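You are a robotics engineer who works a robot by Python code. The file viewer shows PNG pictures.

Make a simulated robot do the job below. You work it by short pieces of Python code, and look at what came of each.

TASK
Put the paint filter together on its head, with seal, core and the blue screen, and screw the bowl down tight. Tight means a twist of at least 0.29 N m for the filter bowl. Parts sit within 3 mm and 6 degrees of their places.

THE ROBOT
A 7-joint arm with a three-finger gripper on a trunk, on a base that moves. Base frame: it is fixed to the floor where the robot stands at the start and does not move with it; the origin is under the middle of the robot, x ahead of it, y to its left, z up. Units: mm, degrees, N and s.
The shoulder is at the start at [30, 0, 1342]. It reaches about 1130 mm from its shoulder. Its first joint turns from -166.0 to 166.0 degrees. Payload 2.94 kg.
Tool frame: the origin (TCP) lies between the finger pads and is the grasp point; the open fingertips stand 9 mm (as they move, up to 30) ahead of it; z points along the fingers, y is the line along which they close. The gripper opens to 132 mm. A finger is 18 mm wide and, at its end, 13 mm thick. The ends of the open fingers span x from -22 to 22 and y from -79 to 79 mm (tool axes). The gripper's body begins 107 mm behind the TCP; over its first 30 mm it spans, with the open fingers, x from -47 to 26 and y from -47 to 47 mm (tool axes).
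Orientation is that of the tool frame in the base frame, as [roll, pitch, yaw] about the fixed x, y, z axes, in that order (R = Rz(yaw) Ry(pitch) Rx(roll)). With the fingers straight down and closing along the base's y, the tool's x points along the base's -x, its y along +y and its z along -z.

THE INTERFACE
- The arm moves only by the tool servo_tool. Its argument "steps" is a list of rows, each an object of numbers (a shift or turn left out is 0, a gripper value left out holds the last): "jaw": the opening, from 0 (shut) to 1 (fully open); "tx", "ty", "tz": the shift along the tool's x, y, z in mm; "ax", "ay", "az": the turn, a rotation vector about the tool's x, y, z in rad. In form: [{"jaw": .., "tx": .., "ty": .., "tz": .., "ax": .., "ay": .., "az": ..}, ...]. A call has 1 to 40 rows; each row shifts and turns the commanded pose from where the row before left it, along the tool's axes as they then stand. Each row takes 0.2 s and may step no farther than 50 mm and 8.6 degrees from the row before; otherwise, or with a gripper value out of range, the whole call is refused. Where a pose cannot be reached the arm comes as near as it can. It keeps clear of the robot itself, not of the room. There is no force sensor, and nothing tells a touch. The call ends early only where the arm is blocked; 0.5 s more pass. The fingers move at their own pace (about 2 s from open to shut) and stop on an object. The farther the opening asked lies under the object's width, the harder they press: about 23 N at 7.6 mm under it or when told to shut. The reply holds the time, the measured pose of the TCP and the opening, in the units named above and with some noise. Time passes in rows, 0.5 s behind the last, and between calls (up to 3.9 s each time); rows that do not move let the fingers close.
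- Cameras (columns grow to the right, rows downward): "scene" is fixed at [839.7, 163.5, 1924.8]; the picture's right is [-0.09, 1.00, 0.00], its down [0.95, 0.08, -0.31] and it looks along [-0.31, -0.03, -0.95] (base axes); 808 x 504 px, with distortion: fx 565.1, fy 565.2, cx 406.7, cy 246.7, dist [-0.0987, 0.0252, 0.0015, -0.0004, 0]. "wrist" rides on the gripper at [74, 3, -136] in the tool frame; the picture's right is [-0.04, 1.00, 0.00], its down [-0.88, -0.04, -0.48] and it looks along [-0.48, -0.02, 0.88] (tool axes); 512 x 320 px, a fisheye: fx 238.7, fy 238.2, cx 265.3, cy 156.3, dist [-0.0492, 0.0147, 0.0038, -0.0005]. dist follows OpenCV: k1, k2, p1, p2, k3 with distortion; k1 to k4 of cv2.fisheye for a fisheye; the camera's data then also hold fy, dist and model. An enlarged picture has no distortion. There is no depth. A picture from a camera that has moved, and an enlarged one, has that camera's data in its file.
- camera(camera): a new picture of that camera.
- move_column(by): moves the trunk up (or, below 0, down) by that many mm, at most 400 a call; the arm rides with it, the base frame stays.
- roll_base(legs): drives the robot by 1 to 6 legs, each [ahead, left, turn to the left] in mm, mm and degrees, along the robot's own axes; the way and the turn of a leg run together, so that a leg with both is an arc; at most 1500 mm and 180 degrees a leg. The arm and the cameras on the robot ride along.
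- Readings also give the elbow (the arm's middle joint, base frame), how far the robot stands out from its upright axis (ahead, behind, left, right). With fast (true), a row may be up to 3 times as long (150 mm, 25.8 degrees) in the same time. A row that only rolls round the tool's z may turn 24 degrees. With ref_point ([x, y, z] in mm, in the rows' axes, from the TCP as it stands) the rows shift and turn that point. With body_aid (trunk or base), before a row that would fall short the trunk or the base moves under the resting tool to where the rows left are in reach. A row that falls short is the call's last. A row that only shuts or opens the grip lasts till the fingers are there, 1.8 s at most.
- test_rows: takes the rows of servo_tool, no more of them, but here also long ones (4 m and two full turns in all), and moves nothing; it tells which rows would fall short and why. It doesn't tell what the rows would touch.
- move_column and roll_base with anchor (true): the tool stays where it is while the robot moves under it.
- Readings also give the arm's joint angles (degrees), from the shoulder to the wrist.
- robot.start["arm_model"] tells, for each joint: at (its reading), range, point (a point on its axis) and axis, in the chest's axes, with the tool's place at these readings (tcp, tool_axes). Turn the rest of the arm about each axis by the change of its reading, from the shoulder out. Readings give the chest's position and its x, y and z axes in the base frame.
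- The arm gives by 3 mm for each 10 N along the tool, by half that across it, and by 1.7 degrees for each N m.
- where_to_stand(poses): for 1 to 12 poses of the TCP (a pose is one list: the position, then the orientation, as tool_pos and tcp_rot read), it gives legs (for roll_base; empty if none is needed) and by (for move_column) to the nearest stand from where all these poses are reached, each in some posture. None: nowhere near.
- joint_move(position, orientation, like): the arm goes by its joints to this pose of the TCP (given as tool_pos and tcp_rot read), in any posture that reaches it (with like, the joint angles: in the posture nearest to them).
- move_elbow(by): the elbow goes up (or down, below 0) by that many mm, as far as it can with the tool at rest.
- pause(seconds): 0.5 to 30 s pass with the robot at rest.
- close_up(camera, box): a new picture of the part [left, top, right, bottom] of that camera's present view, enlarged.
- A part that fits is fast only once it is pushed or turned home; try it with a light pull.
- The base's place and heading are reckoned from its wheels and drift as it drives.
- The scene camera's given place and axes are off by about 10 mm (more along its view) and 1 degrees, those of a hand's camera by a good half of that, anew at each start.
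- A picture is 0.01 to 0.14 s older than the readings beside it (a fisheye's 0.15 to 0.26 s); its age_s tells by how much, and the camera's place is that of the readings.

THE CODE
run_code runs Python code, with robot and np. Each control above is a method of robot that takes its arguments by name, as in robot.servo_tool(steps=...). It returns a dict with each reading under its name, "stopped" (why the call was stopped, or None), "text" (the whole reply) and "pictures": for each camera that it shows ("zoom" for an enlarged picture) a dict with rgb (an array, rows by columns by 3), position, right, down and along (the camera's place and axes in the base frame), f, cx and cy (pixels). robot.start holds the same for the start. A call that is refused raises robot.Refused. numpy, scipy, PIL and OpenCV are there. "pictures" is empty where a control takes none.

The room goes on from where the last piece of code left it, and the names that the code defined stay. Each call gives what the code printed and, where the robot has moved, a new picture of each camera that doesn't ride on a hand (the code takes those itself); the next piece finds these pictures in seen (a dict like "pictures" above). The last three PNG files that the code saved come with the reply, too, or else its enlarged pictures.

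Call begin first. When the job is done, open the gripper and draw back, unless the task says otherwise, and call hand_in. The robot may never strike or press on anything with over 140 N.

Request:
begin()

```text
The code runs in /workdir/runs/start0.
time_s: 0.0
tool_pos: [432.0, -313.1, 1192.4]
tcp_rot: [179.9, -0.1, -179.9]
grip_width: 131.8
joint angles: [38.0, 5.8, 28.7, 100.4, 0.1, 45.0, -38.1]
elbow: [177.0, -111.6, 1728.2]
trunk travel left (down, up): [-406.0, 134.0]
robot x, y, heading: [1.5, -2.8, -0.2]
stands out: [500.0, 270.0, 271.0, 401.0]
chest position: [5.3, -1.2, 1340.9]
chest axes: [[1.0, 0.0, -0.0034], [0.0, 1.0, 0.0013], [0.0034, -0.0013, 1.0]]
at 0 s; pictures: scene
```

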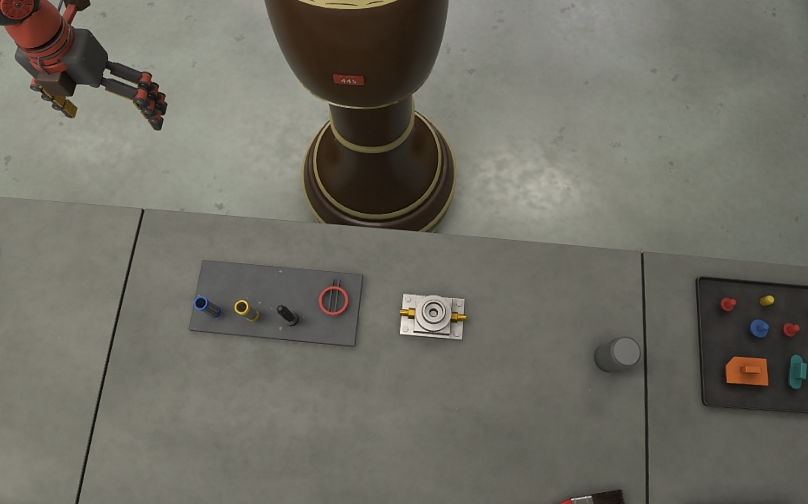

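```python
print(robot.start.keys())
print({k:v for k,v in robot.start.items() if k not in ('pictures','text')})
print(robot.start['text'])
from PIL import Image
def sv(p,name):
    Image.fromarray(p['rgb']).save(name)
r=robot.close_up(camera='scene',box=[180,240,380,365]); sv(r['pictures']['zoom'],'a.png'); z1=r['pictures']['zoom']
print({k:v for k,v in z1.items() if k!='rgb'}, z1['rgb'].shape)
r=robot.close_up(camera='scene',box=[370,275,500,356]); sv(r['pictures']['zoom'],'b.png'); z2=r['pictures']['zoom']
r=robot.close_up(camera='scene',box=[555,315,685,396]); sv(r['pictures']['zoom'],'c.png'); z3=r['pictures']['zoom']
```

```text
dict_keys(['stopped', 'text', 'time_s', 'tool_pos', 'tcp_rot', 'grip_width', 'joint angles', 'elbow', 'trunk travel left (down, up)', 'robot x, y, heading', 'stands out', 'chest position', 'chest axes', 'pictures', 'arm_model'])
{'stopped': None, 'time_s': 0.0, 'tool_pos': [432.0, -313.1, 1192.4], 'tcp_rot': [179.9, -0.1, -179.9], 'grip_width': 131.8, 'joint angles': [38.0, 5.8, 28.7, 100.4, 0.1, 45.0, -38.1], 'elbow': [177.0, -111.6, 1728.2], 'trunk travel left (down, up)': [-406.0, 134.0], 'robot x, y, heading': [1.5, -2.8, -0.2], 'stands out': [500.0, 270.0, 271.0, 401.0], 'chest position': [5.3, -1.2, 1340.9], 'chest axes': [[1.0, 0.0, -0.0034], [0.0, 1.0, 0.0013], [0.0034, -0.0013, 1.0]], 'arm_model': {'at': [38.01, 5.84, 28.68, 100.36, 0.09, 45.01, -38.07], 'range': [[-164.0, 164.0], [-84.0, 118.0], [-26.0, 95.0], [2.0, 147.0], [-164.0, 164.0], [-115.0, 115.0], [-172.0, 172.0]], 'point': [[26.1, 1.5, -176.8], [25.5, 1.7, 1.2], [42.7, -12.0, 223.7], [168.9, -110.9, 384.9], [266.0, -186.7, 321.6], [423.4, -309.4, 124.2], [423.8, -309.6, 54.2]], 'axis': [[0.0034, -0.0013, -1.0], [0.6158, 0.7879, 0.0011], [0.6158, 0.7879, 0.0011], [0.6158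, 0.7879, 0.0011], [0.5607, -0.4372, -0.7032], [0.6167, 0.7872, 0.0023], [0.0056, -0.0016, -1.0]], 'slides': [False, False, False, False, False, False, False], 'tcp': [424.9, -309.9, -143.8], 'tool_axes': [[-1.0, 0.0, -0.0056], [0.0, 1.0, -0.0016], [0.0056, -0.0016, -1.0]]}}
time_s: 0.0
tool_pos: [432.0, -313.1, 1192.4]
tcp_rot: [179.9, -0.1, -179.9]
grip_width: 131.8
joint angles: [38.0, 5.8, 28.7, 100.4, 0.1, 45.0, -38.1]
elbow: [177.0, -111.6, 1728.2]
trunk travel left (down, up): [-406.0, 134.0]
robot x, y, heading: [1.5, -2.8, -0.2]
stands out: [500.0, 270.0, 271.0, 401.0]
chest position: [5.3, -1.2, 1340.9]
chest axes: [[1.0, 0.0, -0.0034], [0.0, 1.0, 0.0013], [0.0034, -0.0013, 1.0]]
{'position': array([ 839.7,  163.5, 1924.8]), 'right': array([-0.0872,  0.9962,  0.    ]), 'down': array([ 0.9468,  0.0829, -0.3109]), 'along': array([-0.3097, -0.0271, -0.9505]), 'f': 2234.8, 'cx': 913.5, 'cy': 28.8, 'age_s': 0.02} (507, 808, 3)
at 0 s; pictures: a.png, b.png, c.png
```

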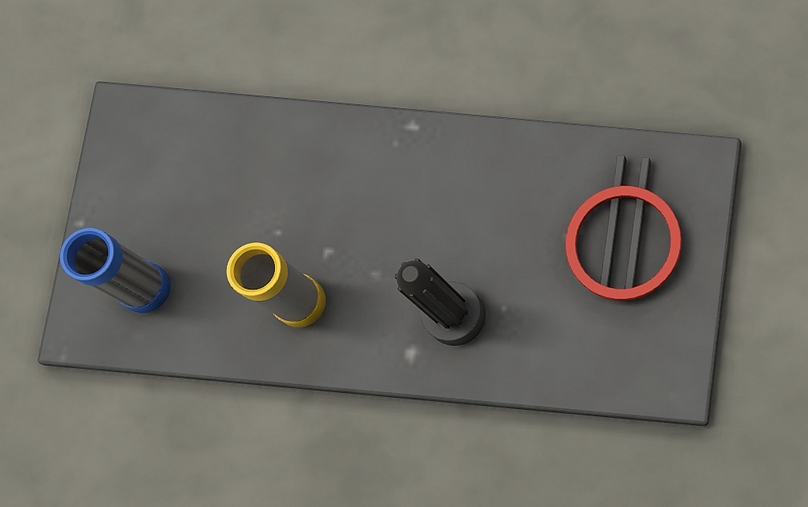

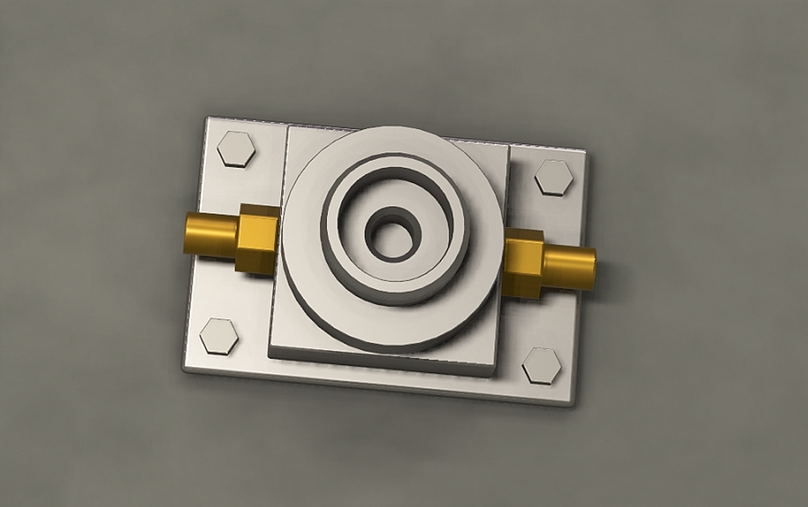

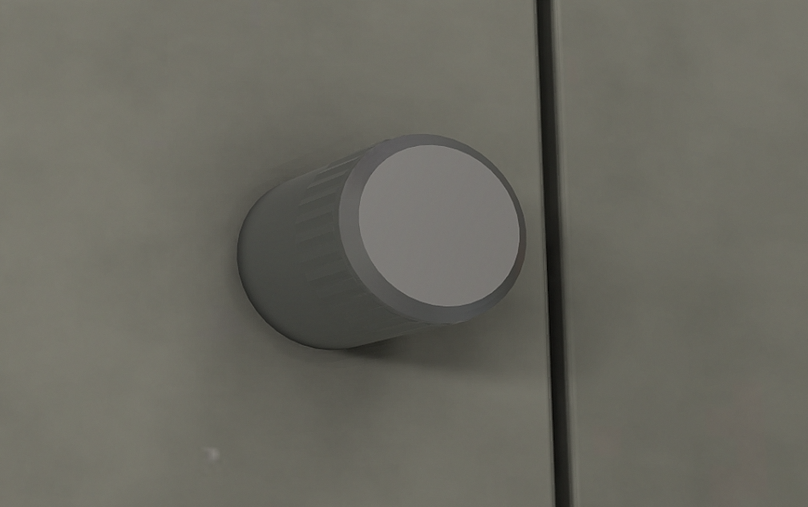

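```python
import cv2
from scipy.spatial.transform import Rotation as Rot
def Rm(rpy): return Rot.from_euler('xyz',rpy,degrees=True).as_matrix()
def rpy(R): return Rot.from_matrix(R).as_euler('xyz',degrees=True)
r=robot.camera(camera='wrist')
print(r['text'])
w=r['pictures']['wrist']
print({k:v for k,v in w.items() if k!='rgb'})
sv(w,'a.png')
s=robot.start['pictures']['scene']
print({k:v for k,v in s.items() if k!='rgb'})
def ray(p,u,v):
    if 'dist' in p and p.get('dist') is not None:
        K=np.array([[p['f'],0,p['cx']],[0,p.get('fy',p['f']),p['cy']],[0,0,1.]])
        pt=np.array([[[u,v]]],float)
        if len(p['dist'])==4: xy=cv2.fisheye.undistortPoints(pt,K,np.array(p['dist'],float))[0,0]
        else: xy=cv2.undistortPoints(pt,K,np.array(p['dist'],float))[0,0]
    else: xy=[(u-p['cx'])/p['f'],(v-p['cy'])/p['f']]
    d=xy[0]*np.array(p['right'])+xy[1]*np.array(p['down'])+np.array(p['along'])
    return np.array(p['position'],float),d/np.linalg.norm(d)
def onz(p,u,v,z):
    o,d=ray(p,u,v); return o+d*(z-o[2])/d[2]
for z in (750,850,950):
    print(z,[onz(s,*uv,z).round() for uv in [(433,313),(333,299),(288,318),(211,311),(612,356),(380,228)]])
```

```text
taken
{'position': array([ 358.9, -310.4, 1328.6]), 'right': array([0.044 , 0.9991, 0.0018]), 'down': array([ 0.8793, -0.0396,  0.4746]), 'along': array([ 0.4742, -0.0193, -0.8803]), 'f': 238.7, 'cx': 265.3, 'cy': 156.3, 'fy': 238.2, 'dist': array([-0.0492,  0.0147,  0.0038, -0.0005]), 'model': 'fisheye', 'age_s': 0.2}
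{'position': array([ 839.7,  163.5, 1924.8]), 'right': array([-0.0872,  0.9962,  0.    ]), 'down': array([ 0.9468,  0.0829, -0.3109]), 'along': array([-0.3097, -0.0271, -0.9505]), 'f': 565.1, 'cx': 406.7, 'cy': 246.7, 'fy': 565.2, 'dist': array([-0.0987,  0.0252,  0.0015, -0.0004,  0.    ]), 'model': 'radial', 'age_s': 0.02}
750 [array([599., 198., 750.]), array([587., -16., 750.]), array([ 636., -106.,  750.]), array([ 637., -273.,  750.]), array([658., 578., 750.]), array([419.,  67., 750.])]
850 [array([619., 195., 850.]), array([609.,  -1., 850.]), array([654., -83., 850.]), array([ 654., -236.,  850.]), array([674., 543., 850.]), array([455.,  76., 850.])]
950 [array([640., 192., 950.]), array([630.,  15., 950.]), array([671., -60., 950.]), array([ 671., -199.,  950.]), array([689., 508., 950.]), array([490.,  84., 950.])]
at 0 s; pictures: a.png
```

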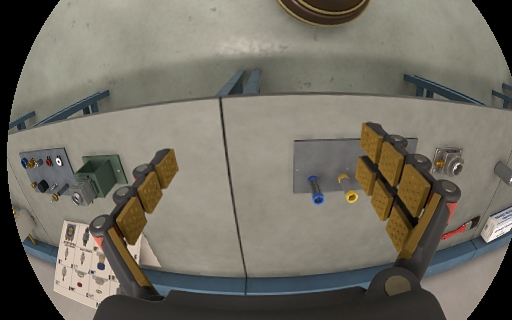

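```python
r=robot.close_up(camera='wrist',box=[10,130,170,320]); sv(r['pictures']['zoom'],'a.png'); print(r['text'])
r=robot.close_up(camera='wrist',box=[280,110,490,260]); sv(r['pictures']['zoom'],'b.png')
print({k:v for k,v in r['pictures']['zoom'].items() if k!='rgb'})
def tri(obs):
    A=np.zeros((3,3));b=np.zeros(3)
    rs=[ray(p,u,v) for p,u,v in obs]
    for o,d in rs:
        M=np.eye(3)-np.outer(d,d);A+=M;b+=M@o
    X=np.linalg.solve(A,b)
    return X,[round(float(np.linalg.norm(np.cross(X-o,d))),2) for o,d in rs]
print(tri([(s,202,260.5),(w,294,141)]))
print(tri([(s,189.5,330),(w,293,192)]))
print(tri([(s,201,302),(w,318.5,200)]))
print(tri([(s,242,306),(w,352,197)]))
```

```text
0.91 times; it has an f, cx and cy of its own
{'position': array([ 358.9, -310.4, 1328.6]), 'right': array([0.044 , 0.9991, 0.0018]), 'down': array([ 0.8793, -0.0396,  0.4746]), 'along': array([ 0.4742, -0.0193, -0.8803]), 'f': 319.5, 'cx': -20.0, 'cy': 182.3, 'age_s': 0.2}
(array([ 563.96798033, -259.70896182,  886.52216584]), [0.12, 0.12])
(array([ 699.11638332, -259.30185205,  880.2774795 ]), [0.11, 0.11])
(array([ 659.78803545, -215.80796044,  962.92278791]), [0.66, 0.66])
(array([ 660.03762244, -142.48483921,  961.00284039]), [1.14, 1.14])
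at 0 s; pictures: a.png, b.png
```

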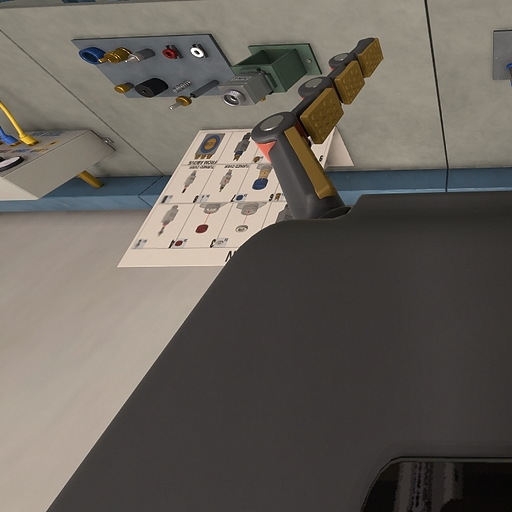

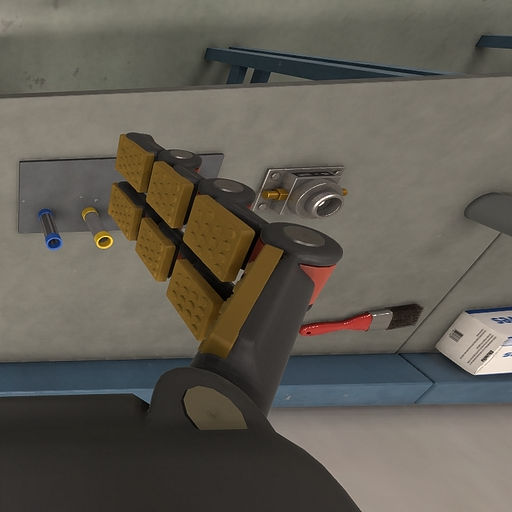

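```python
ST={}
def upd(r):
    if 'tool_pos' in r:
        ST['p']=np.array(r['tool_pos'],float); ST['R']=Rm(r['tcp_rot']); ST['r']=r
    return r
def show(r):
    print('t',r['time_s'],'pos',r['tool_pos'],'rot',r['tcp_rot'],'grip',r['grip_width'],'J',r['joint angles'],'stopped',r['stopped'])
upd(robot.start)
def rows_to(p0,R0,p1,R1,step=40,astep=7.5,jaw=None,nmin=1):
    p0=np.array(p0,float);p1=np.array(p1,float)
    rv=Rot.from_matrix(R0.T@R1).as_rotvec()
    n=int(max(nmin,np.ceil(np.linalg.norm(p1-p0)/step),np.ceil(np.degrees(np.linalg.norm(rv))/astep)))
    rows=[];R=R0.copy()
    for i in range(n):
        d=R.T@((p1-p0)/n)
        row=dict(tx=float(d[0]),ty=float(d[1]),tz=float(d[2]),ax=float(rv[0]/n),ay=float(rv[1]/n),az=float(rv[2]/n))
        if jaw is not None: row['jaw']=float(jaw)
        rows.append(row); R=R@Rot.from_rotvec(rv/n).as_matrix()
    return rows
def run_rows(rows,quiet=False,**kw):
    for i in range(0,len(rows),40):
        r=upd(robot.servo_tool(steps=rows[i:i+40],**kw))
        if r['stopped']: print('STOPPED',r['text']); break
    if not quiet: show(r)
    return r
def goto(p,R=None,step=40,astep=7.5,jaw=None,quiet=False):
    if R is None: R=ST['R']
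    return run_rows(rows_to(ST['p'],ST['R'],p,R,step,astep,jaw),quiet)
def Rdown(yaw=0,tilt=0):
    # yaw about base z from the start's orientation, tilt about tool y
    return Rot.from_euler('z',yaw,degrees=True).as_matrix()@Rm([180,0,180])@Rot.from_euler('y',tilt,degrees=True).as_matrix()
def cam(name=None):
    p=robot.camera(camera='wrist')['pictures']['wrist']
    if name: Image.fromarray(p['rgb']).resize((1024,640),Image.LANCZOS).save(name)
    return p
def zoom(box,name=None,camera='wrist'):
    p=robot.close_up(camera=camera,box=[int(round(b)) for b in box])['pictures']['zoom']
    if name: sv(p,name)
    return p
r=goto([620,-110,1080],Rdown())
print(r['text'])
w1=cam('a.png')
for i in range(4): show(robot.pause(seconds=0.5))
```

```text
t 2.9 pos [619.3, -109.3, 1081.0] rot [179.9, -0.1, -179.9] grip 131.8 J [10.7, 24.1, 30.1, 85.8, 0.1, 39.8, -10.8] stopped None
time_s: 2.9
tool_pos: [619.3, -109.3, 1081.0]
tcp_rot: [179.9, -0.1, -179.9]
grip_width: 131.8
joint angles: [10.7, 24.1, 30.1, 85.8, 0.1, 39.8, -10.8]
elbow: [323.5, -56.6, 1644.2]
joints allow a turn about the tool's z of: [180.0, -160.0]
trunk travel left (down, up): [-406.0, 134.0]
robot x, y, heading: [1.5, -2.8, -0.2]
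stands out: [680.0, 270.0, 274.0, 270.0]
chest position: [7.9, 0.7, 1341.5]
chest axes: [[1.0, 0.0001, -0.0052], [-0.0001, 1.0, -0.0001], [0.0052, 0.0001, 1.0]]
t 3.4 pos [619.8, -109.4, 1080.8] rot [179.9, -0.1, -179.9] grip 131.8 J [10.6, 24.2, 30.1, 85.8, 0.1, 39.9, -10.7] stopped None
t 3.9 pos [619.6, -109.4, 1080.8] rot [180.0, -0.1, -179.9] grip 131.8 J [10.6, 24.2, 30.1, 85.8, 0.1, 39.8, -10.7] stopped None
t 4.4 pos [619.6, -109.4, 1080.8] rot [179.9, -0.1, -179.9] grip 131.8 J [10.6, 24.2, 30.1, 85.8, 0.1, 39.8, -10.7] stopped None
t 4.9 pos [619.6, -109.4, 1080.8] rot [179.9, -0.1, -179.9] grip 131.8 J [10.6, 24.2, 30.1, 85.8, 0.1, 39.8, -10.7] stopped None
at 5 s; pictures: scene, a.png
```

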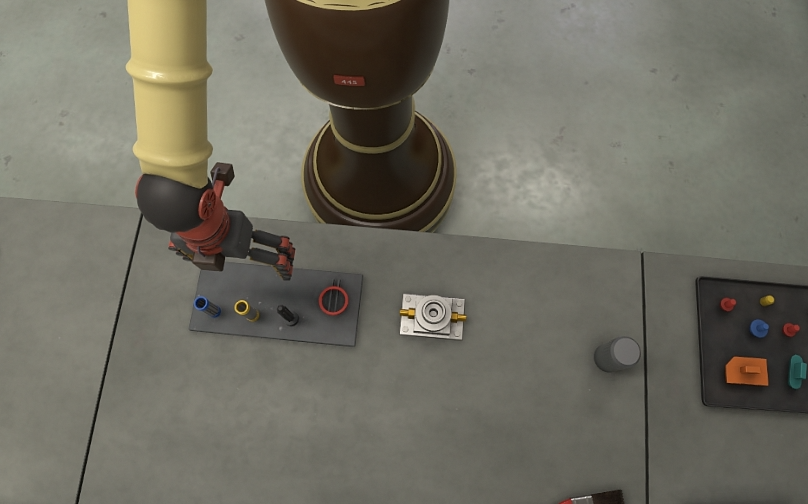

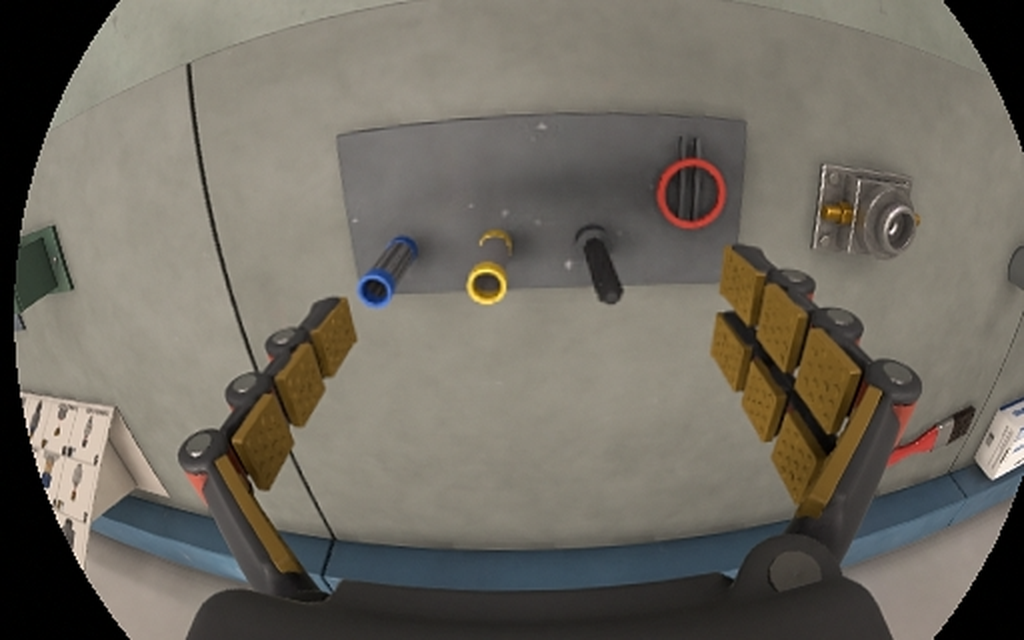

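```python
V={}
V['a_scr']=zoom([165,100,325,170],'a.png')
V['a_seal']=zoom([305,55,385,125],'b.png')
V['a_head']=zoom([395,70,475,140],'c.png')
for k,p in V.items(): print(k,p['rgb'].shape,{k:v for k,v in p.items() if k!='rgb'})
```

```text
a_scr (512, 512, 3) {'position': array([ 547.2, -105.9, 1216.5]), 'right': array([4.150e-02, 9.992e-01, 9.000e-04]), 'down': array([ 0.8792, -0.037 ,  0.4749]), 'along': array([ 0.4745, -0.0189, -0.8801]), 'f': 707.1, 'cx': 326.6, 'cy': 325.7, 'age_s': 0.209}
a_seal (512, 512, 3) {'position': array([ 547.2, -105.9, 1216.5]), 'right': array([4.150e-02, 9.992e-01, 9.000e-04]), 'down': array([ 0.8792, -0.037 ,  0.4749]), 'along': array([ 0.4745, -0.0189, -0.8801]), 'f': 1176.7, 'cx': -199.4, 'cy': 636.0, 'age_s': 0.209}
a_head (512, 512, 3) {'position': array([ 547.2, -105.9, 1216.5]), 'right': array([4.150e-02, 9.992e-01, 9.000e-04]), 'down': array([ 0.8792, -0.037 ,  0.4749]), 'along': array([ 0.4745, -0.0189, -0.8801]), 'f': 670.0, 'cx': -412.7, 'cy': 472.3, 'age_s': 0.209}
at 5 s; pictures: a.png, b.png, c.png
```

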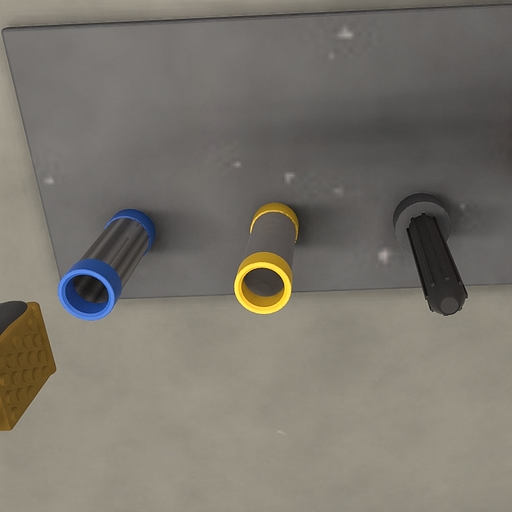

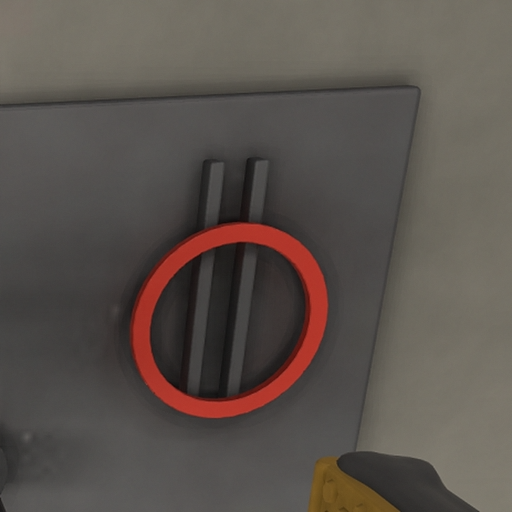

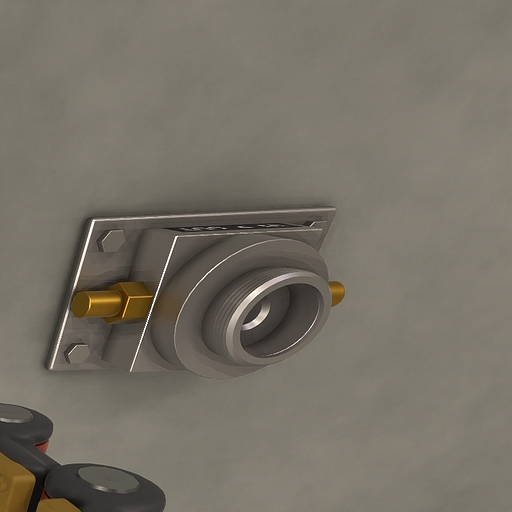

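```python
import pickle
def proj(p,X):
    X=np.atleast_2d(np.array(X,float))-np.array(p['position'])
    c=np.stack([X@np.array(p['right']),X@np.array(p['down']),X@np.array(p['along'])],1)
    if 'dist' in p:
        K=np.array([[p['f'],0,p['cx']],[0,p.get('fy',p['f']),p['cy']],[0,0,1.]])
        if len(p['dist'])==4:
            return cv2.fisheye.projectPoints(c[None],np.zeros(3),np.zeros(3),K,np.array(p['dist'],float))[0].reshape(-1,2)
        return cv2.projectPoints(c,np.zeros(3),np.zeros(3),K,np.array(p['dist'],float))[0].reshape(-1,2)
    return np.stack([p['f']*c[:,0]/c[:,2]+p['cx'],p['f']*c[:,1]/c[:,2]+p['cy']],1)
def zoom_at(w,X,half=40,name=None):
    u,v=proj(w,X)[0]
    b=[max(0,u-half),max(0,v-half),min(512,u+half),min(320,v+half)]
    if b[2]-b[0]<10 or b[3]-b[1]<10: return None
    p=zoom(b,name); p['tp']=ST['p'].copy(); p['tR']=ST['R'].copy()
    return p
OBJ=dict(seal=[615,3,893],head=[630,192,925],core=[660,-67,925],blue=[660,-215,925],yellow=[660,-142,925])
VIEWS={}
def snap(tag,objs,half=45):
    upd(robot.pause(seconds=0.5))
    w=cam(); w['tp']=ST['p'].copy(); w['tR']=ST['R'].copy()
    VIEWS[tag]={'full':w}
    for o in objs:
        p=zoom_at(w,OBJ[o],half)
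        if p is not None: VIEWS[tag][o]=p
def sheet(ps,name,cols=3):
    ims=[p['rgb'] if isinstance(p,dict) else p for p in ps]
    h=max(i.shape[0] for i in ims); wd=max(i.shape[1] for i in ims)
    rows=int(np.ceil(len(ims)/cols))
    S=np.zeros((rows*h,cols*wd,3),np.uint8)
    for k,i in enumerate(ims): S[(k//cols)*h:(k//cols)*h+i.shape[0],(k%cols)*wd:(k%cols)*wd+i.shape[1]]=i
    Image.fromarray(S).save(name)
goto([600,-100,1030],Rdown(0)); snap('v1',['seal','core','blue','yellow'])
goto([600,95,1030],Rdown(0)); snap('v2',['seal','core','head'])
sheet([VIEWS['v1'][k] for k in ['seal','core','blue','yellow']],'a.png',2)
sheet([VIEWS['v2'][k] for k in ['seal','core','head']],'b.png',2)
```

```text
t 5.8 pos [601.7, -100.7, 1030.0] rot [180.0, -0.1, -179.9] grip 131.8 J [10.0, 25.9, 33.2, 87.2, 0.1, 33.5, -10.1] stopped None
t 8.5 pos [598.4, 97.1, 1030.8] rot [-179.7, 0.4, -179.9] grip 131.8 J [-9.7, 25.0, 33.7, 87.8, -0.6, 32.8, 10.2] stopped None
at 9 s; pictures: scene, a.png, b.png
```

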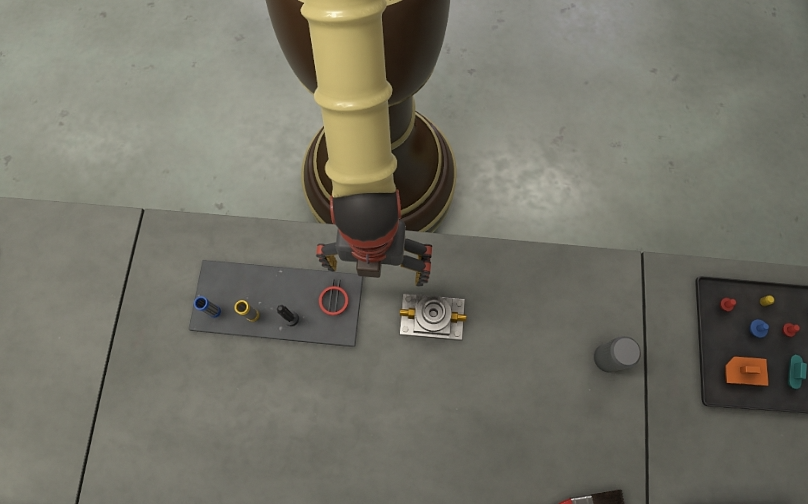

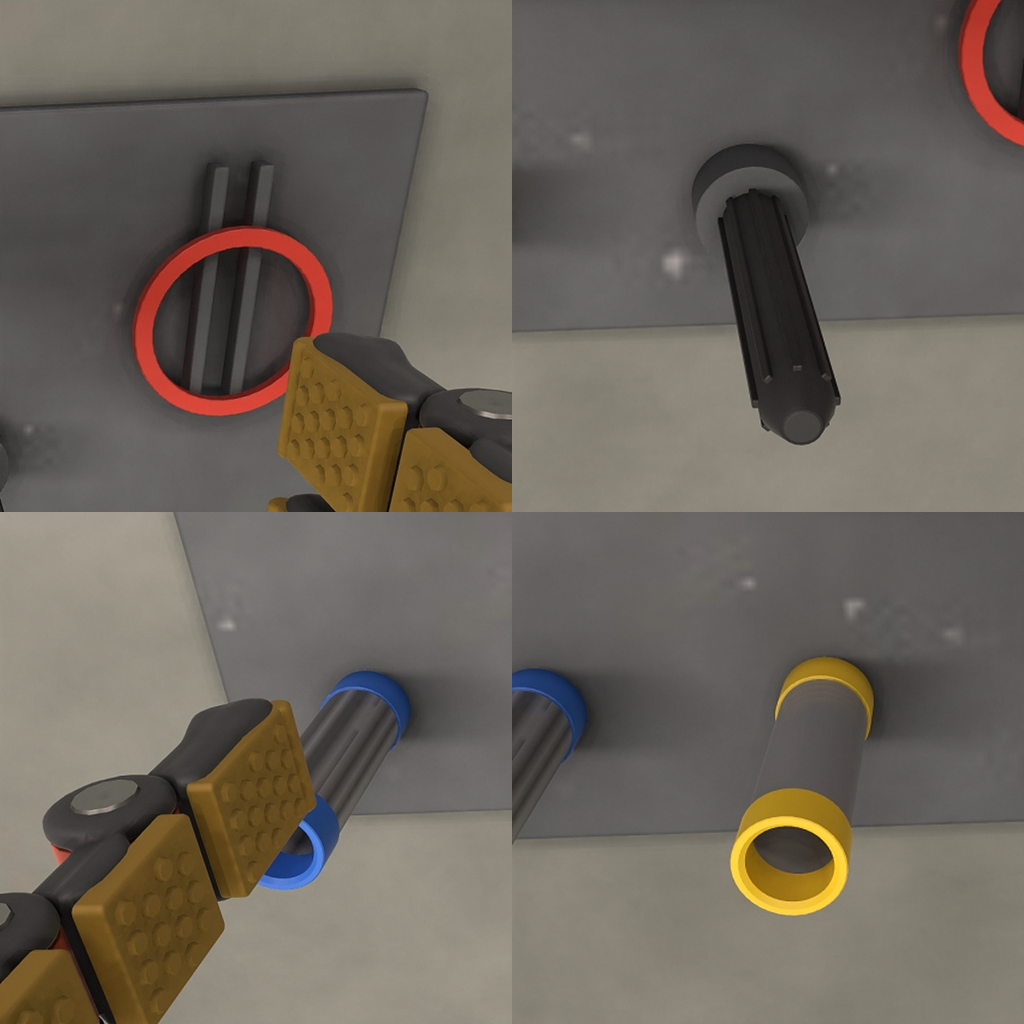

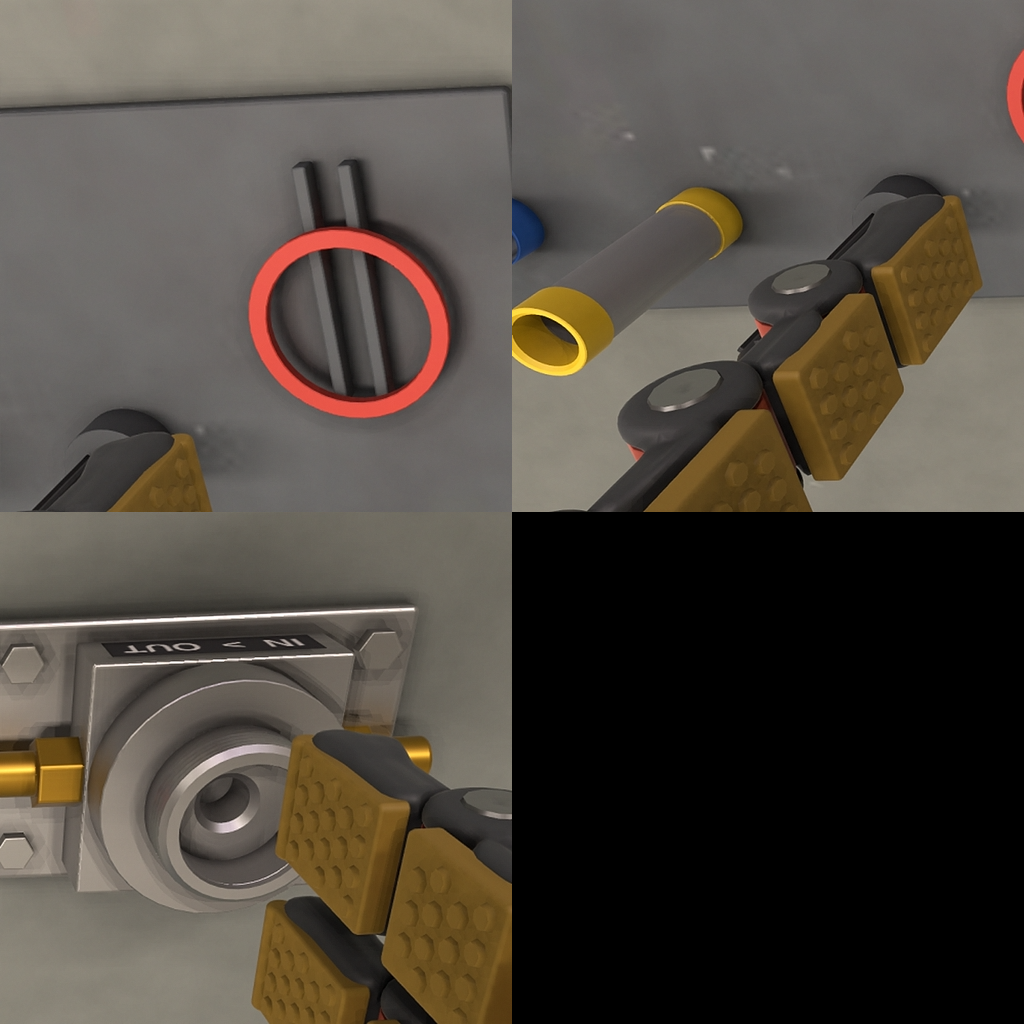

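```python
show(ST['r'])
goto([610,190,1030],Rdown(0)); snap('v3',['seal','head']); show(ST['r'])
goto([630,190,1030],Rdown(90)); snap('v4',['seal','head']); show(ST['r'])
goto([630,190,1030],Rdown(0),quiet=True)
goto([630,190,1030],Rdown(-90)); snap('v5',['seal','head','core']); show(ST['r'])
goto([630,10,1030],Rdown(-90)); snap('v6',['seal','head','core','blue','yellow']); show(ST['r'])
sheet([VIEWS[v]['head'] for v in ['v3','v4','v5']]+[VIEWS['v6']['seal']],'a.png',2)
sheet([VIEWS['v6'][k] for k in ['head','core','blue','yellow']],'b.png',2)
```

```text
t 9.0 pos [598.6, 97.2, 1030.6] rot [-179.7, 0.4, -179.9] grip 131.8 J [-9.7, 25.1, 33.7, 87.7, -0.6, 32.9, 10.2] stopped None
t 10.2 pos [611.1, 188.9, 1030.4] rot [-179.8, -0.1, 179.8] grip 131.8 J [-17.9, 29.3, 31.7, 82.4, -0.1, 36.4, 18.2] stopped None
t 10.7 pos [611.4, 188.5, 1030.0] rot [-179.8, -0.1, 179.9] grip 131.8 J [-17.9, 29.4, 31.7, 82.4, 0.0, 36.3, 18.0] stopped None
t 14.3 pos [630.0, 189.8, 1029.0] rot [179.9, 0.0, -90.4] grip 131.8 J [-17.4, 31.4, 30.8, 79.5, 0.3, 38.0, -72.5] stopped None
t 14.8 pos [629.9, 189.8, 1028.9] rot [179.8, 0.0, -90.4] grip 131.8 J [-17.4, 31.4, 30.8, 79.5, 0.3, 38.1, -72.5] stopped None
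t 20.5 pos [630.7, 189.3, 1030.6] rot [-179.8, 0.5, 90.2] grip 131.8 J [-17.6, 31.3, 30.8, 79.3, -0.6, 38.5, 108.0] stopped None
t 21.0 pos [630.6, 189.4, 1030.5] rot [-179.9, 0.5, 90.4] grip 131.8 J [-17.6, 31.3, 30.8, 79.3, -0.6, 38.4, 107.7] stopped None
t 22.5 pos [628.3, 10.4, 1029.2] rot [179.8, -0.3, 90.0] grip 131.8 J [-0.7, 27.4, 33.2, 84.1, 0.8, 34.8, 90.1] stopped None
t 23.0 pos [628.7, 10.1, 1029.2] rot [179.8, -0.3, 90.0] grip 131.8 J [-0.7, 27.4, 33.2, 84.1, 0.6, 34.8, 90.3] stopped None
Traceback (most recent call last):
  File "code7", line 9, in <module>
    sheet([VIEWS['v6'][k] for k in ['head','core','blue','yellow']],'b.png',2)
           ~~~~~~~~~~~^^^
KeyError: 'head'
at 23 s; pictures: scene, a.png
```

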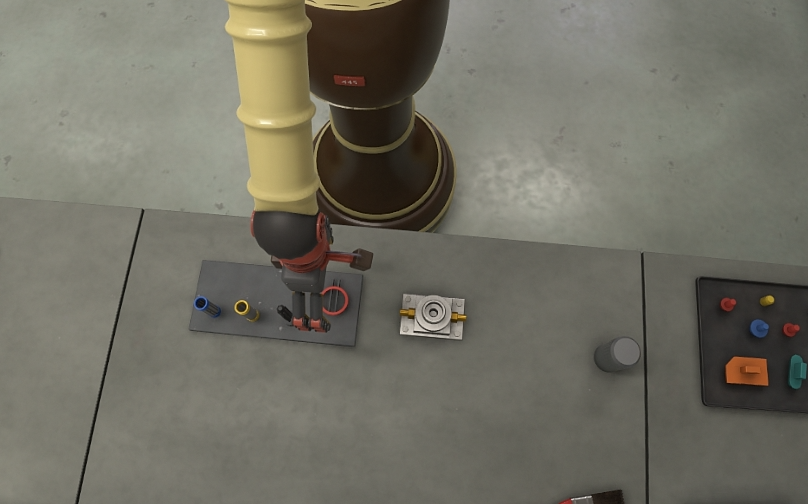

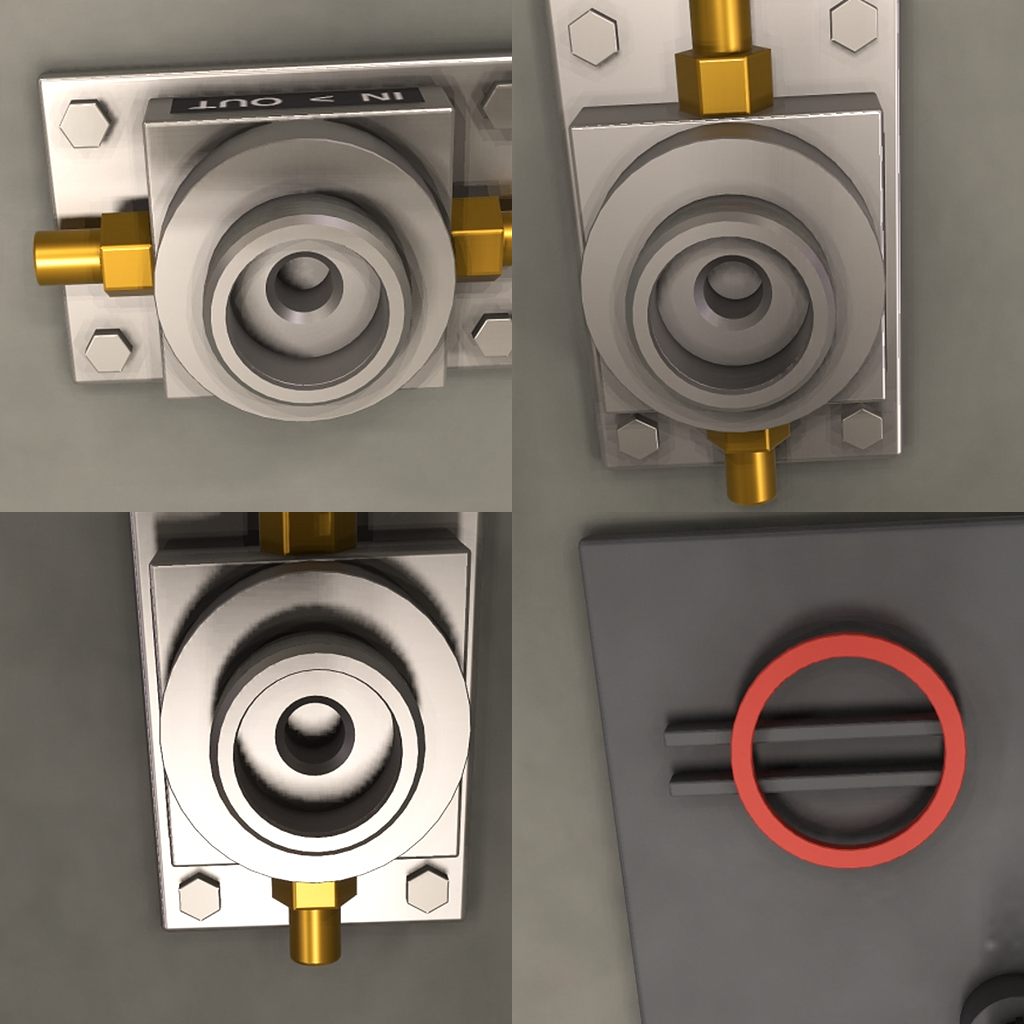

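```python
goto([655,-110,1040],Rdown(-90)); snap('v7',['seal','core','blue','yellow']); 
goto([655,-110,1040],Rdown(0),quiet=True)
goto([655,-170,1040],Rdown(90)); snap('v8',['seal','core','blue','yellow']); 
goto([620,-20,1030],Rdown(90)); snap('v9',['seal','core','head']); 
goto([610,0,1030],Rdown(0)); snap('v10',['seal','core','head']); 
sheet([VIEWS[v][k] for v,k in [('v6','core'),('v6','blue'),('v7','core'),('v7','blue')]],'a.png',2)
sheet([VIEWS[v][k] for v,k in [('v8','core'),('v8','blue'),('v8','seal'),('v9','seal')]],'b.png',2)
sheet([VIEWS[v][k] for v,k in [('v9','core'),('v9','head'),('v10','seal'),('v10','core')]],'c.png',2)
```

```text
t 25.0 pos [655.2, -109.4, 1040.1] rot [-179.8, 0.0, 90.0] grip 131.8 J [10.1, 31.3, 30.3, 78.4, 0.1, 39.8, 79.9] stopped None
t 31.6 pos [655.5, -170.1, 1039.8] rot [179.8, 0.2, -89.6] grip 131.8 J [15.4, 32.8, 29.7, 76.3, 0.4, 41.0, -106.1] stopped None
t 33.4 pos [621.2, -19.0, 1028.4] rot [179.8, -0.4, -90.1] grip 131.8 J [1.8, 26.6, 34.0, 84.6, -0.6, 34.6, -91.3] stopped None
t 37.6 pos [608.3, -1.5, 1029.8] rot [-179.9, 0.3, 179.7] grip 131.8 J [0.2, 24.6, 35.1, 86.7, 0.0, 33.1, 0.0] stopped None
at 38 s; pictures: scene, a.png, b.png, c.png
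```

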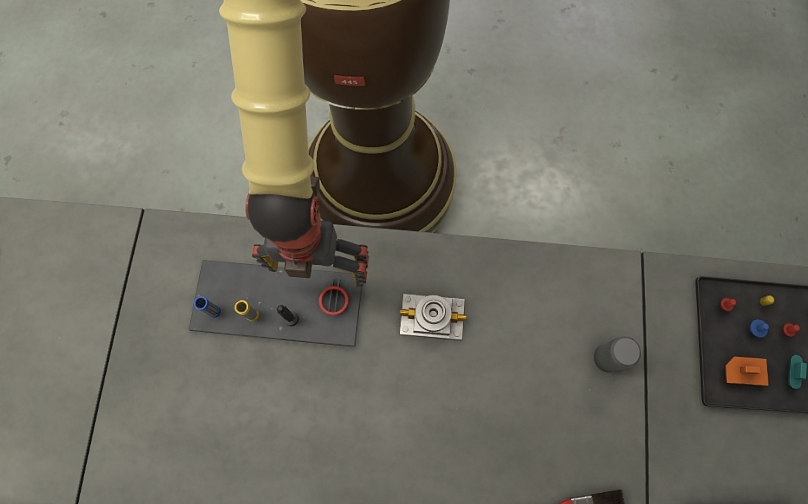

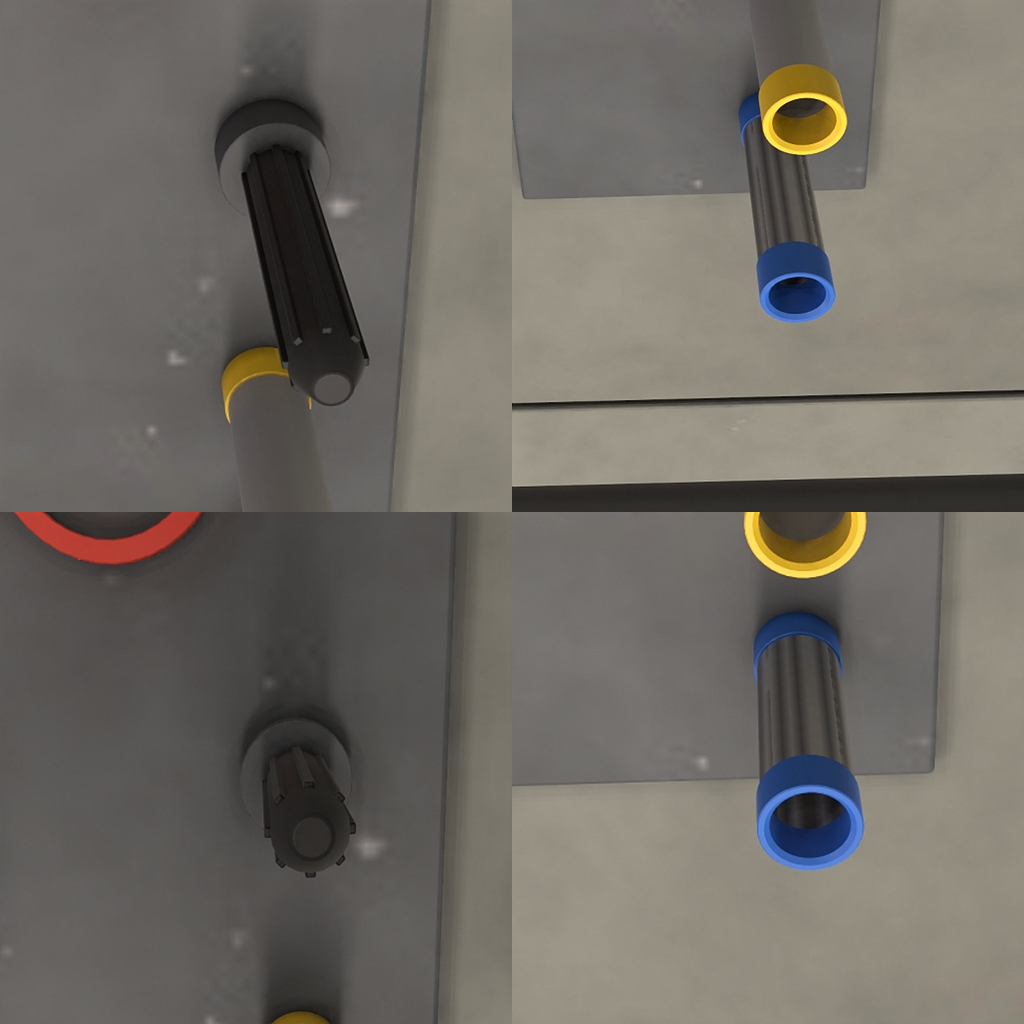

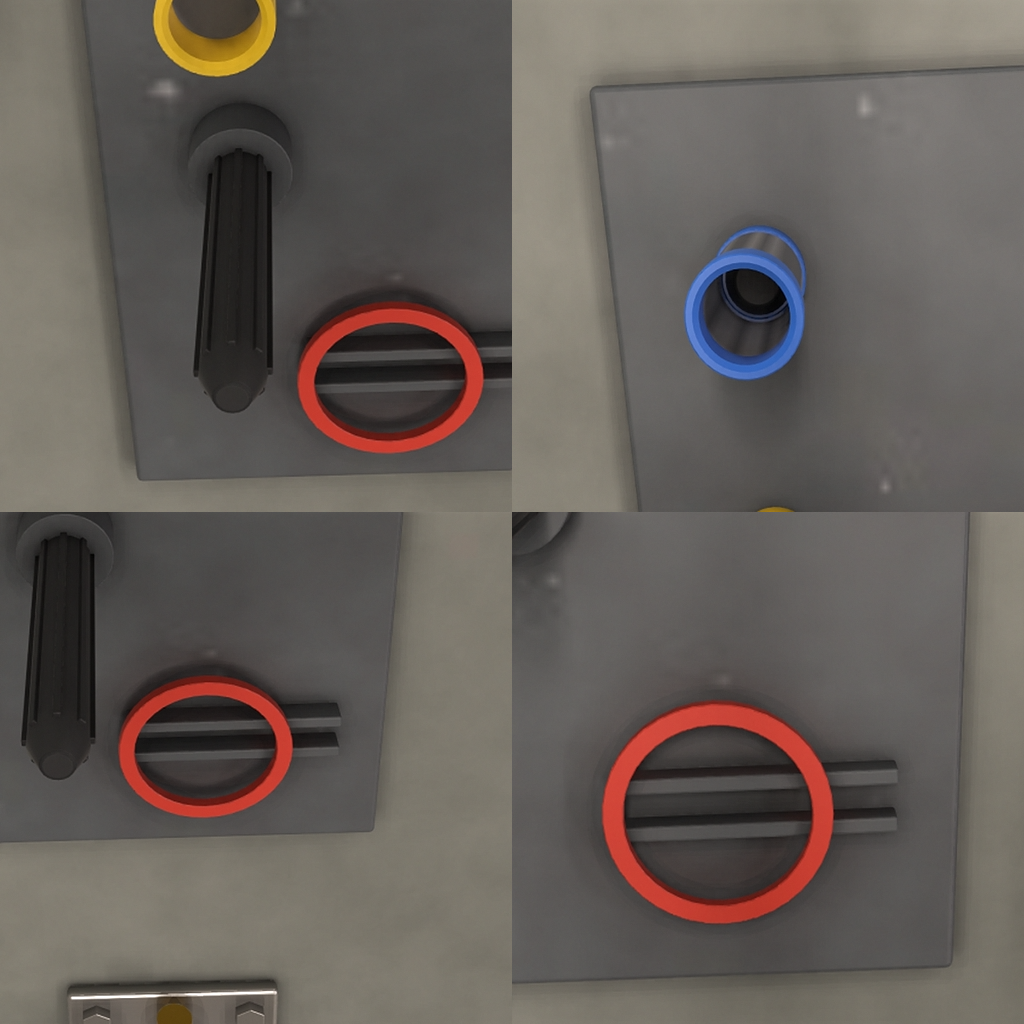

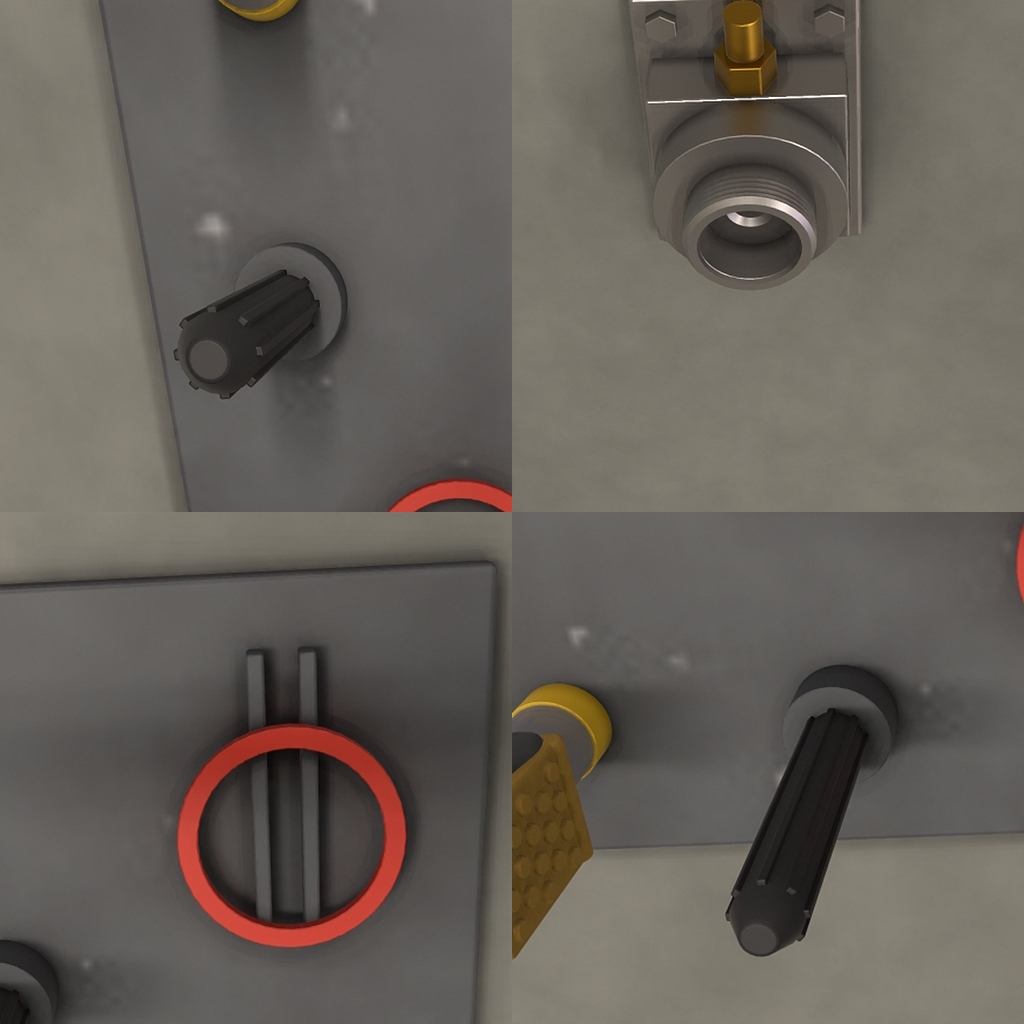

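```python
from scipy.optimize import least_squares
from skimage import measure
```

```text
Traceback (most recent call last):
  File "code9", line 3, in <module>
    from skimage import measure
ModuleNotFoundError: No module named 'skimage'
at 38 s; pictures: none, as the robot has not moved
```

```python
from scipy.optimize import least_squares
CAL=np.zeros(6)
def camRT(p,cal=None):
    cal=CAL if cal is None else cal
    Rc=np.stack([p['right'],p['down'],p['along']],1).astype(float)
    U,_,Vt=np.linalg.svd(Rc); Rc=U@Vt
    o=np.array(p['position'],float)+Rc@cal[:3]
    return o,Rc@Rot.from_rotvec(np.radians(cal[3:6])).as_matrix()
def rays(p,uv,cal=None):
    uv=np.atleast_2d(np.array(uv,float)); o,Rc=camRT(p,cal)
    d=np.c_[(uv[:,0]-p['cx'])/p['f'],(uv[:,1]-p['cy'])/p['f'],np.ones(len(uv))]@Rc.T
    return o,d/np.linalg.norm(d,axis=1,keepdims=True)
def P(p,X,cal=None):
    o,Rc=camRT(p,cal); c=(np.atleast_2d(np.array(X,float))-o)@Rc
    return np.c_[p['f']*c[:,0]/c[:,2]+p['cx'],p['f']*c[:,1]/c[:,2]+p['cy']]
def Z(p,uv,z,cal=None):
    o,d=rays(p,uv,cal); return o+d*((z-o[2])/d[:,2:3])
def redmask(p):
    im=p['rgb'].astype(float); 
    sc=(im[...,0]-np.maximum(im[...,1],im[...,2]))/(im[...,0]+10)
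    return ((sc>0.36)&(im[...,1]-im[...,2]<0.18*im[...,0])).astype(np.uint8)
def ring_contours(p):
    m=cv2.resize(cv2.GaussianBlur(redmask(p).astype(np.float32),(0,0),0.8),None,fx=4,fy=4,interpolation=cv2.INTER_LINEAR)>0.5
    cs,h=cv2.findContours(m.astype(np.uint8),cv2.RETR_CCOMP,cv2.CHAIN_APPROX_NONE)
    idx=sorted(range(len(cs)),key=lambda i:-cv2.contourArea(cs[i]))[:2]
    return [((cs[i][:,0,:]+0.5)/4-0.5)[::25] for i in idx]
SE=[(VIEWS[v]['seal'],ring_contours(VIEWS[v]['seal'])) for v in ['v2','v6','v8','v9','v10']]+[(V['a_seal'],ring_contours(V['a_seal']))]
PT={'core':[('v1','core',291,427),('v6','core',333,386),('v7','core',310,326),('v8','core',232,397),('v9','core',208,358),('v10','core',246,427)],
    'blue':[('v6','blue',285,297),('v7','blue',298,315),('v8','blue',233,319)],
    'spot':[('v1','core',162,263),('v6','core',341,206),('v7','core',369,335),('v8','core',163,91),('v9','core',212,226)]}
def res(x):
    cal=x[:6]; sx,sy,zt,h,Ro,Ri=x[6:12]; out=[]
    for p,(co,ci) in SE:
        for c,f,Rr in ((co,np.minimum,Ro),(ci,np.maximum,Ri)):
            rt=np.linalg.norm(Z(p,c,zt,cal)[:,:2]-[sx,sy],axis=1); rb=np.linalg.norm(Z(p,c,zt-h,cal)[:,:2]-[sx,sy],axis=1)
            out.append((f(rt,rb)-Rr)*0.3)
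    for k,(n,obs) in enumerate(PT.items()):
        X=x[12+3*k:15+3*k]
        for v,o,u,vv in obs:
            p=VIEWS[v][o]; out.append((P(p,X,cal)[0]-[u,vv])*np.linalg.norm(X-p['position'])/p['f']*(0.5 if n=='spot' else 1))
    out.append(cal/np.array([5,5,5,.6,.6,.6])*0.3)
    return np.concatenate(out)
x0=np.r_[np.zeros(6),615,3,893,3,28,23,660,-67,965,660,-215,962,680,-80,884]
s_=least_squares(res,x0,loss='soft_l1',f_scale=0.3)
np.set_printoptions(precision=2,suppress=True,linewidth=160)
print(s_.x[:6],s_.x[6:12],s_.x[12:]); print(np.sqrt(np.mean(s_.fun**2)), s_.fun[-34:])
print(np.sqrt(np.diag(np.linalg.inv(s_.jac.T@s_.jac)))*0.3)
CAL=s_.x[:6].copy()
```

```text
[ 0.71 -5.15  4.11  0.52 -0.66  0.32] [628.64  10.37 871.97   3.44  27.57  22.38] [ 668.33  -65.73  962.26  666.79 -215.98  939.76  688.23  -84.27  859.77]
0.15971412018424588 [-0.44  0.24 -1.47 -0.02  0.1   1.2  -0.18  0.22 -0.05  0.15  1.49 -0.7  -1.43 -0.23  0.11  1.42 -0.28  0.13  0.27  0.33 -0.3  -0.29  0.38  0.43  0.16 -0.01
  0.08 -0.09  0.04 -0.31  0.25  0.26 -0.33  0.16]
[0.36 3.12 5.93 0.07 0.06 0.04 0.07 0.07 6.65 0.33 0.07 0.07 0.18 0.21 6.66 0.27 0.3  6.69 0.42 0.35 6.72]
at 38 s; pictures: none, as the robot has not moved
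```

```python
for v,d in VIEWS.items():
    for k in list(d)[:2]:
        p=d[k]; o,Rc=camRT(p,np.zeros(6))
        print(v,k,p['tp'],rpy(p['tR']),p['tR'].T@(o-p['tp']),rpy(p['tR'].T@Rc))
```

```text
v1 full [ 602.2 -100.7 1029.8] [-180.    -0.1 -179.9] [  74.23    4.23 -135.47] [-28.39   0.04  92.55]
v1 seal [ 602.2 -100.7 1029.8] [-180.    -0.1 -179.9] [  74.23    4.23 -135.47] [-28.39   0.04  92.55]
v2 full [ 598.6   97.2 1030.6] [-179.7    0.4 -179.9] [  71.95    3.01 -136.12] [-28.32   0.04  92.73]
v2 seal [ 598.6   97.2 1030.6] [-179.7    0.4 -179.9] [  71.95    3.01 -136.12] [-28.32   0.04  92.73]
v3 full [ 611.4  188.5 1030. ] [-179.8   -0.1  179.9] [  74.04    4.5  -134.39] [-28.32   0.09  92.53]
v3 seal [ 611.4  188.5 1030. ] [-179.8   -0.1  179.9] [  74.04    4.5  -134.39] [-28.32   0.09  92.53]
v4 full [ 629.9  189.8 1028.9] [179.8   0.  -90.4] [  73.92    3.75 -134.89] [-28.47   0.05  92.36]
v4 head [ 629.9  189.8 1028.9] [179.8   0.  -90.4] [  73.92    3.75 -134.89] [-28.47   0.05  92.36]
v5 full [ 630.6  189.4 1030.5] [-179.9    0.5   90.4] [  74.      3.09 -135.66] [-28.38  -0.11  92.57]
v5 seal [ 630.6  189.4 1030.5] [-179.9    0.5   90.4] [  74.      3.09 -135.66] [-28.38  -0.11  92.57]
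v6 full [ 628.7   10.1 1029.2] [179.8  -0.3  90. ] [  73.01    4.37 -135.31] [-28.38   0.02  92.41]
v6 seal [ 628.7   10.1 1029.2] [179.8  -0.3  90. ] [  73.01    4.37 -135.31] [-28.38   0.02  92.41]
v7 full [ 655.4 -109.3 1040.6] [-179.8    0.    90. ] [  73.8     4.43 -135.12] [-28.28  -0.05  92.5 ]
v7 seal [ 655.4 -109.3 1040.6] [-179.8    0.    90. ] [  73.8     4.43 -135.12] [-28.28  -0.05  92.5 ]
v8 full [ 655.5 -169.9 1039.7] [179.9   0.2 -89.9] [  74.42    3.97 -135.15] [-28.36  -0.    92.45]
v8 seal [ 655.5 -169.9 1039.7] [179.9   0.2 -89.9] [  74.42    3.97 -135.15] [-28.36  -0.    92.45]
v9 full [ 621.6  -18.7 1030.1] [179.8  -0.2 -90. ] [  72.97    4.27 -133.33] [-28.28  -0.17  92.46]
v9 seal [ 621.6  -18.7 1030.1] [179.8  -0.2 -90. ] [  72.97    4.27 -133.33] [-28.28  -0.17  92.46]
v10 full [ 608.4   -1.5 1029.7] [-179.9    0.3  179.7] [  74.11    2.67 -135.69] [-28.41   0.02  92.43]
v10 seal [ 608.4   -1.5 1029.7] [-179.9    0.3  179.7] [  74.11    2.67 -135.69] [-28.41   0.02  92.43]
at 38 s; pictures: none, as the robot has not moved
```

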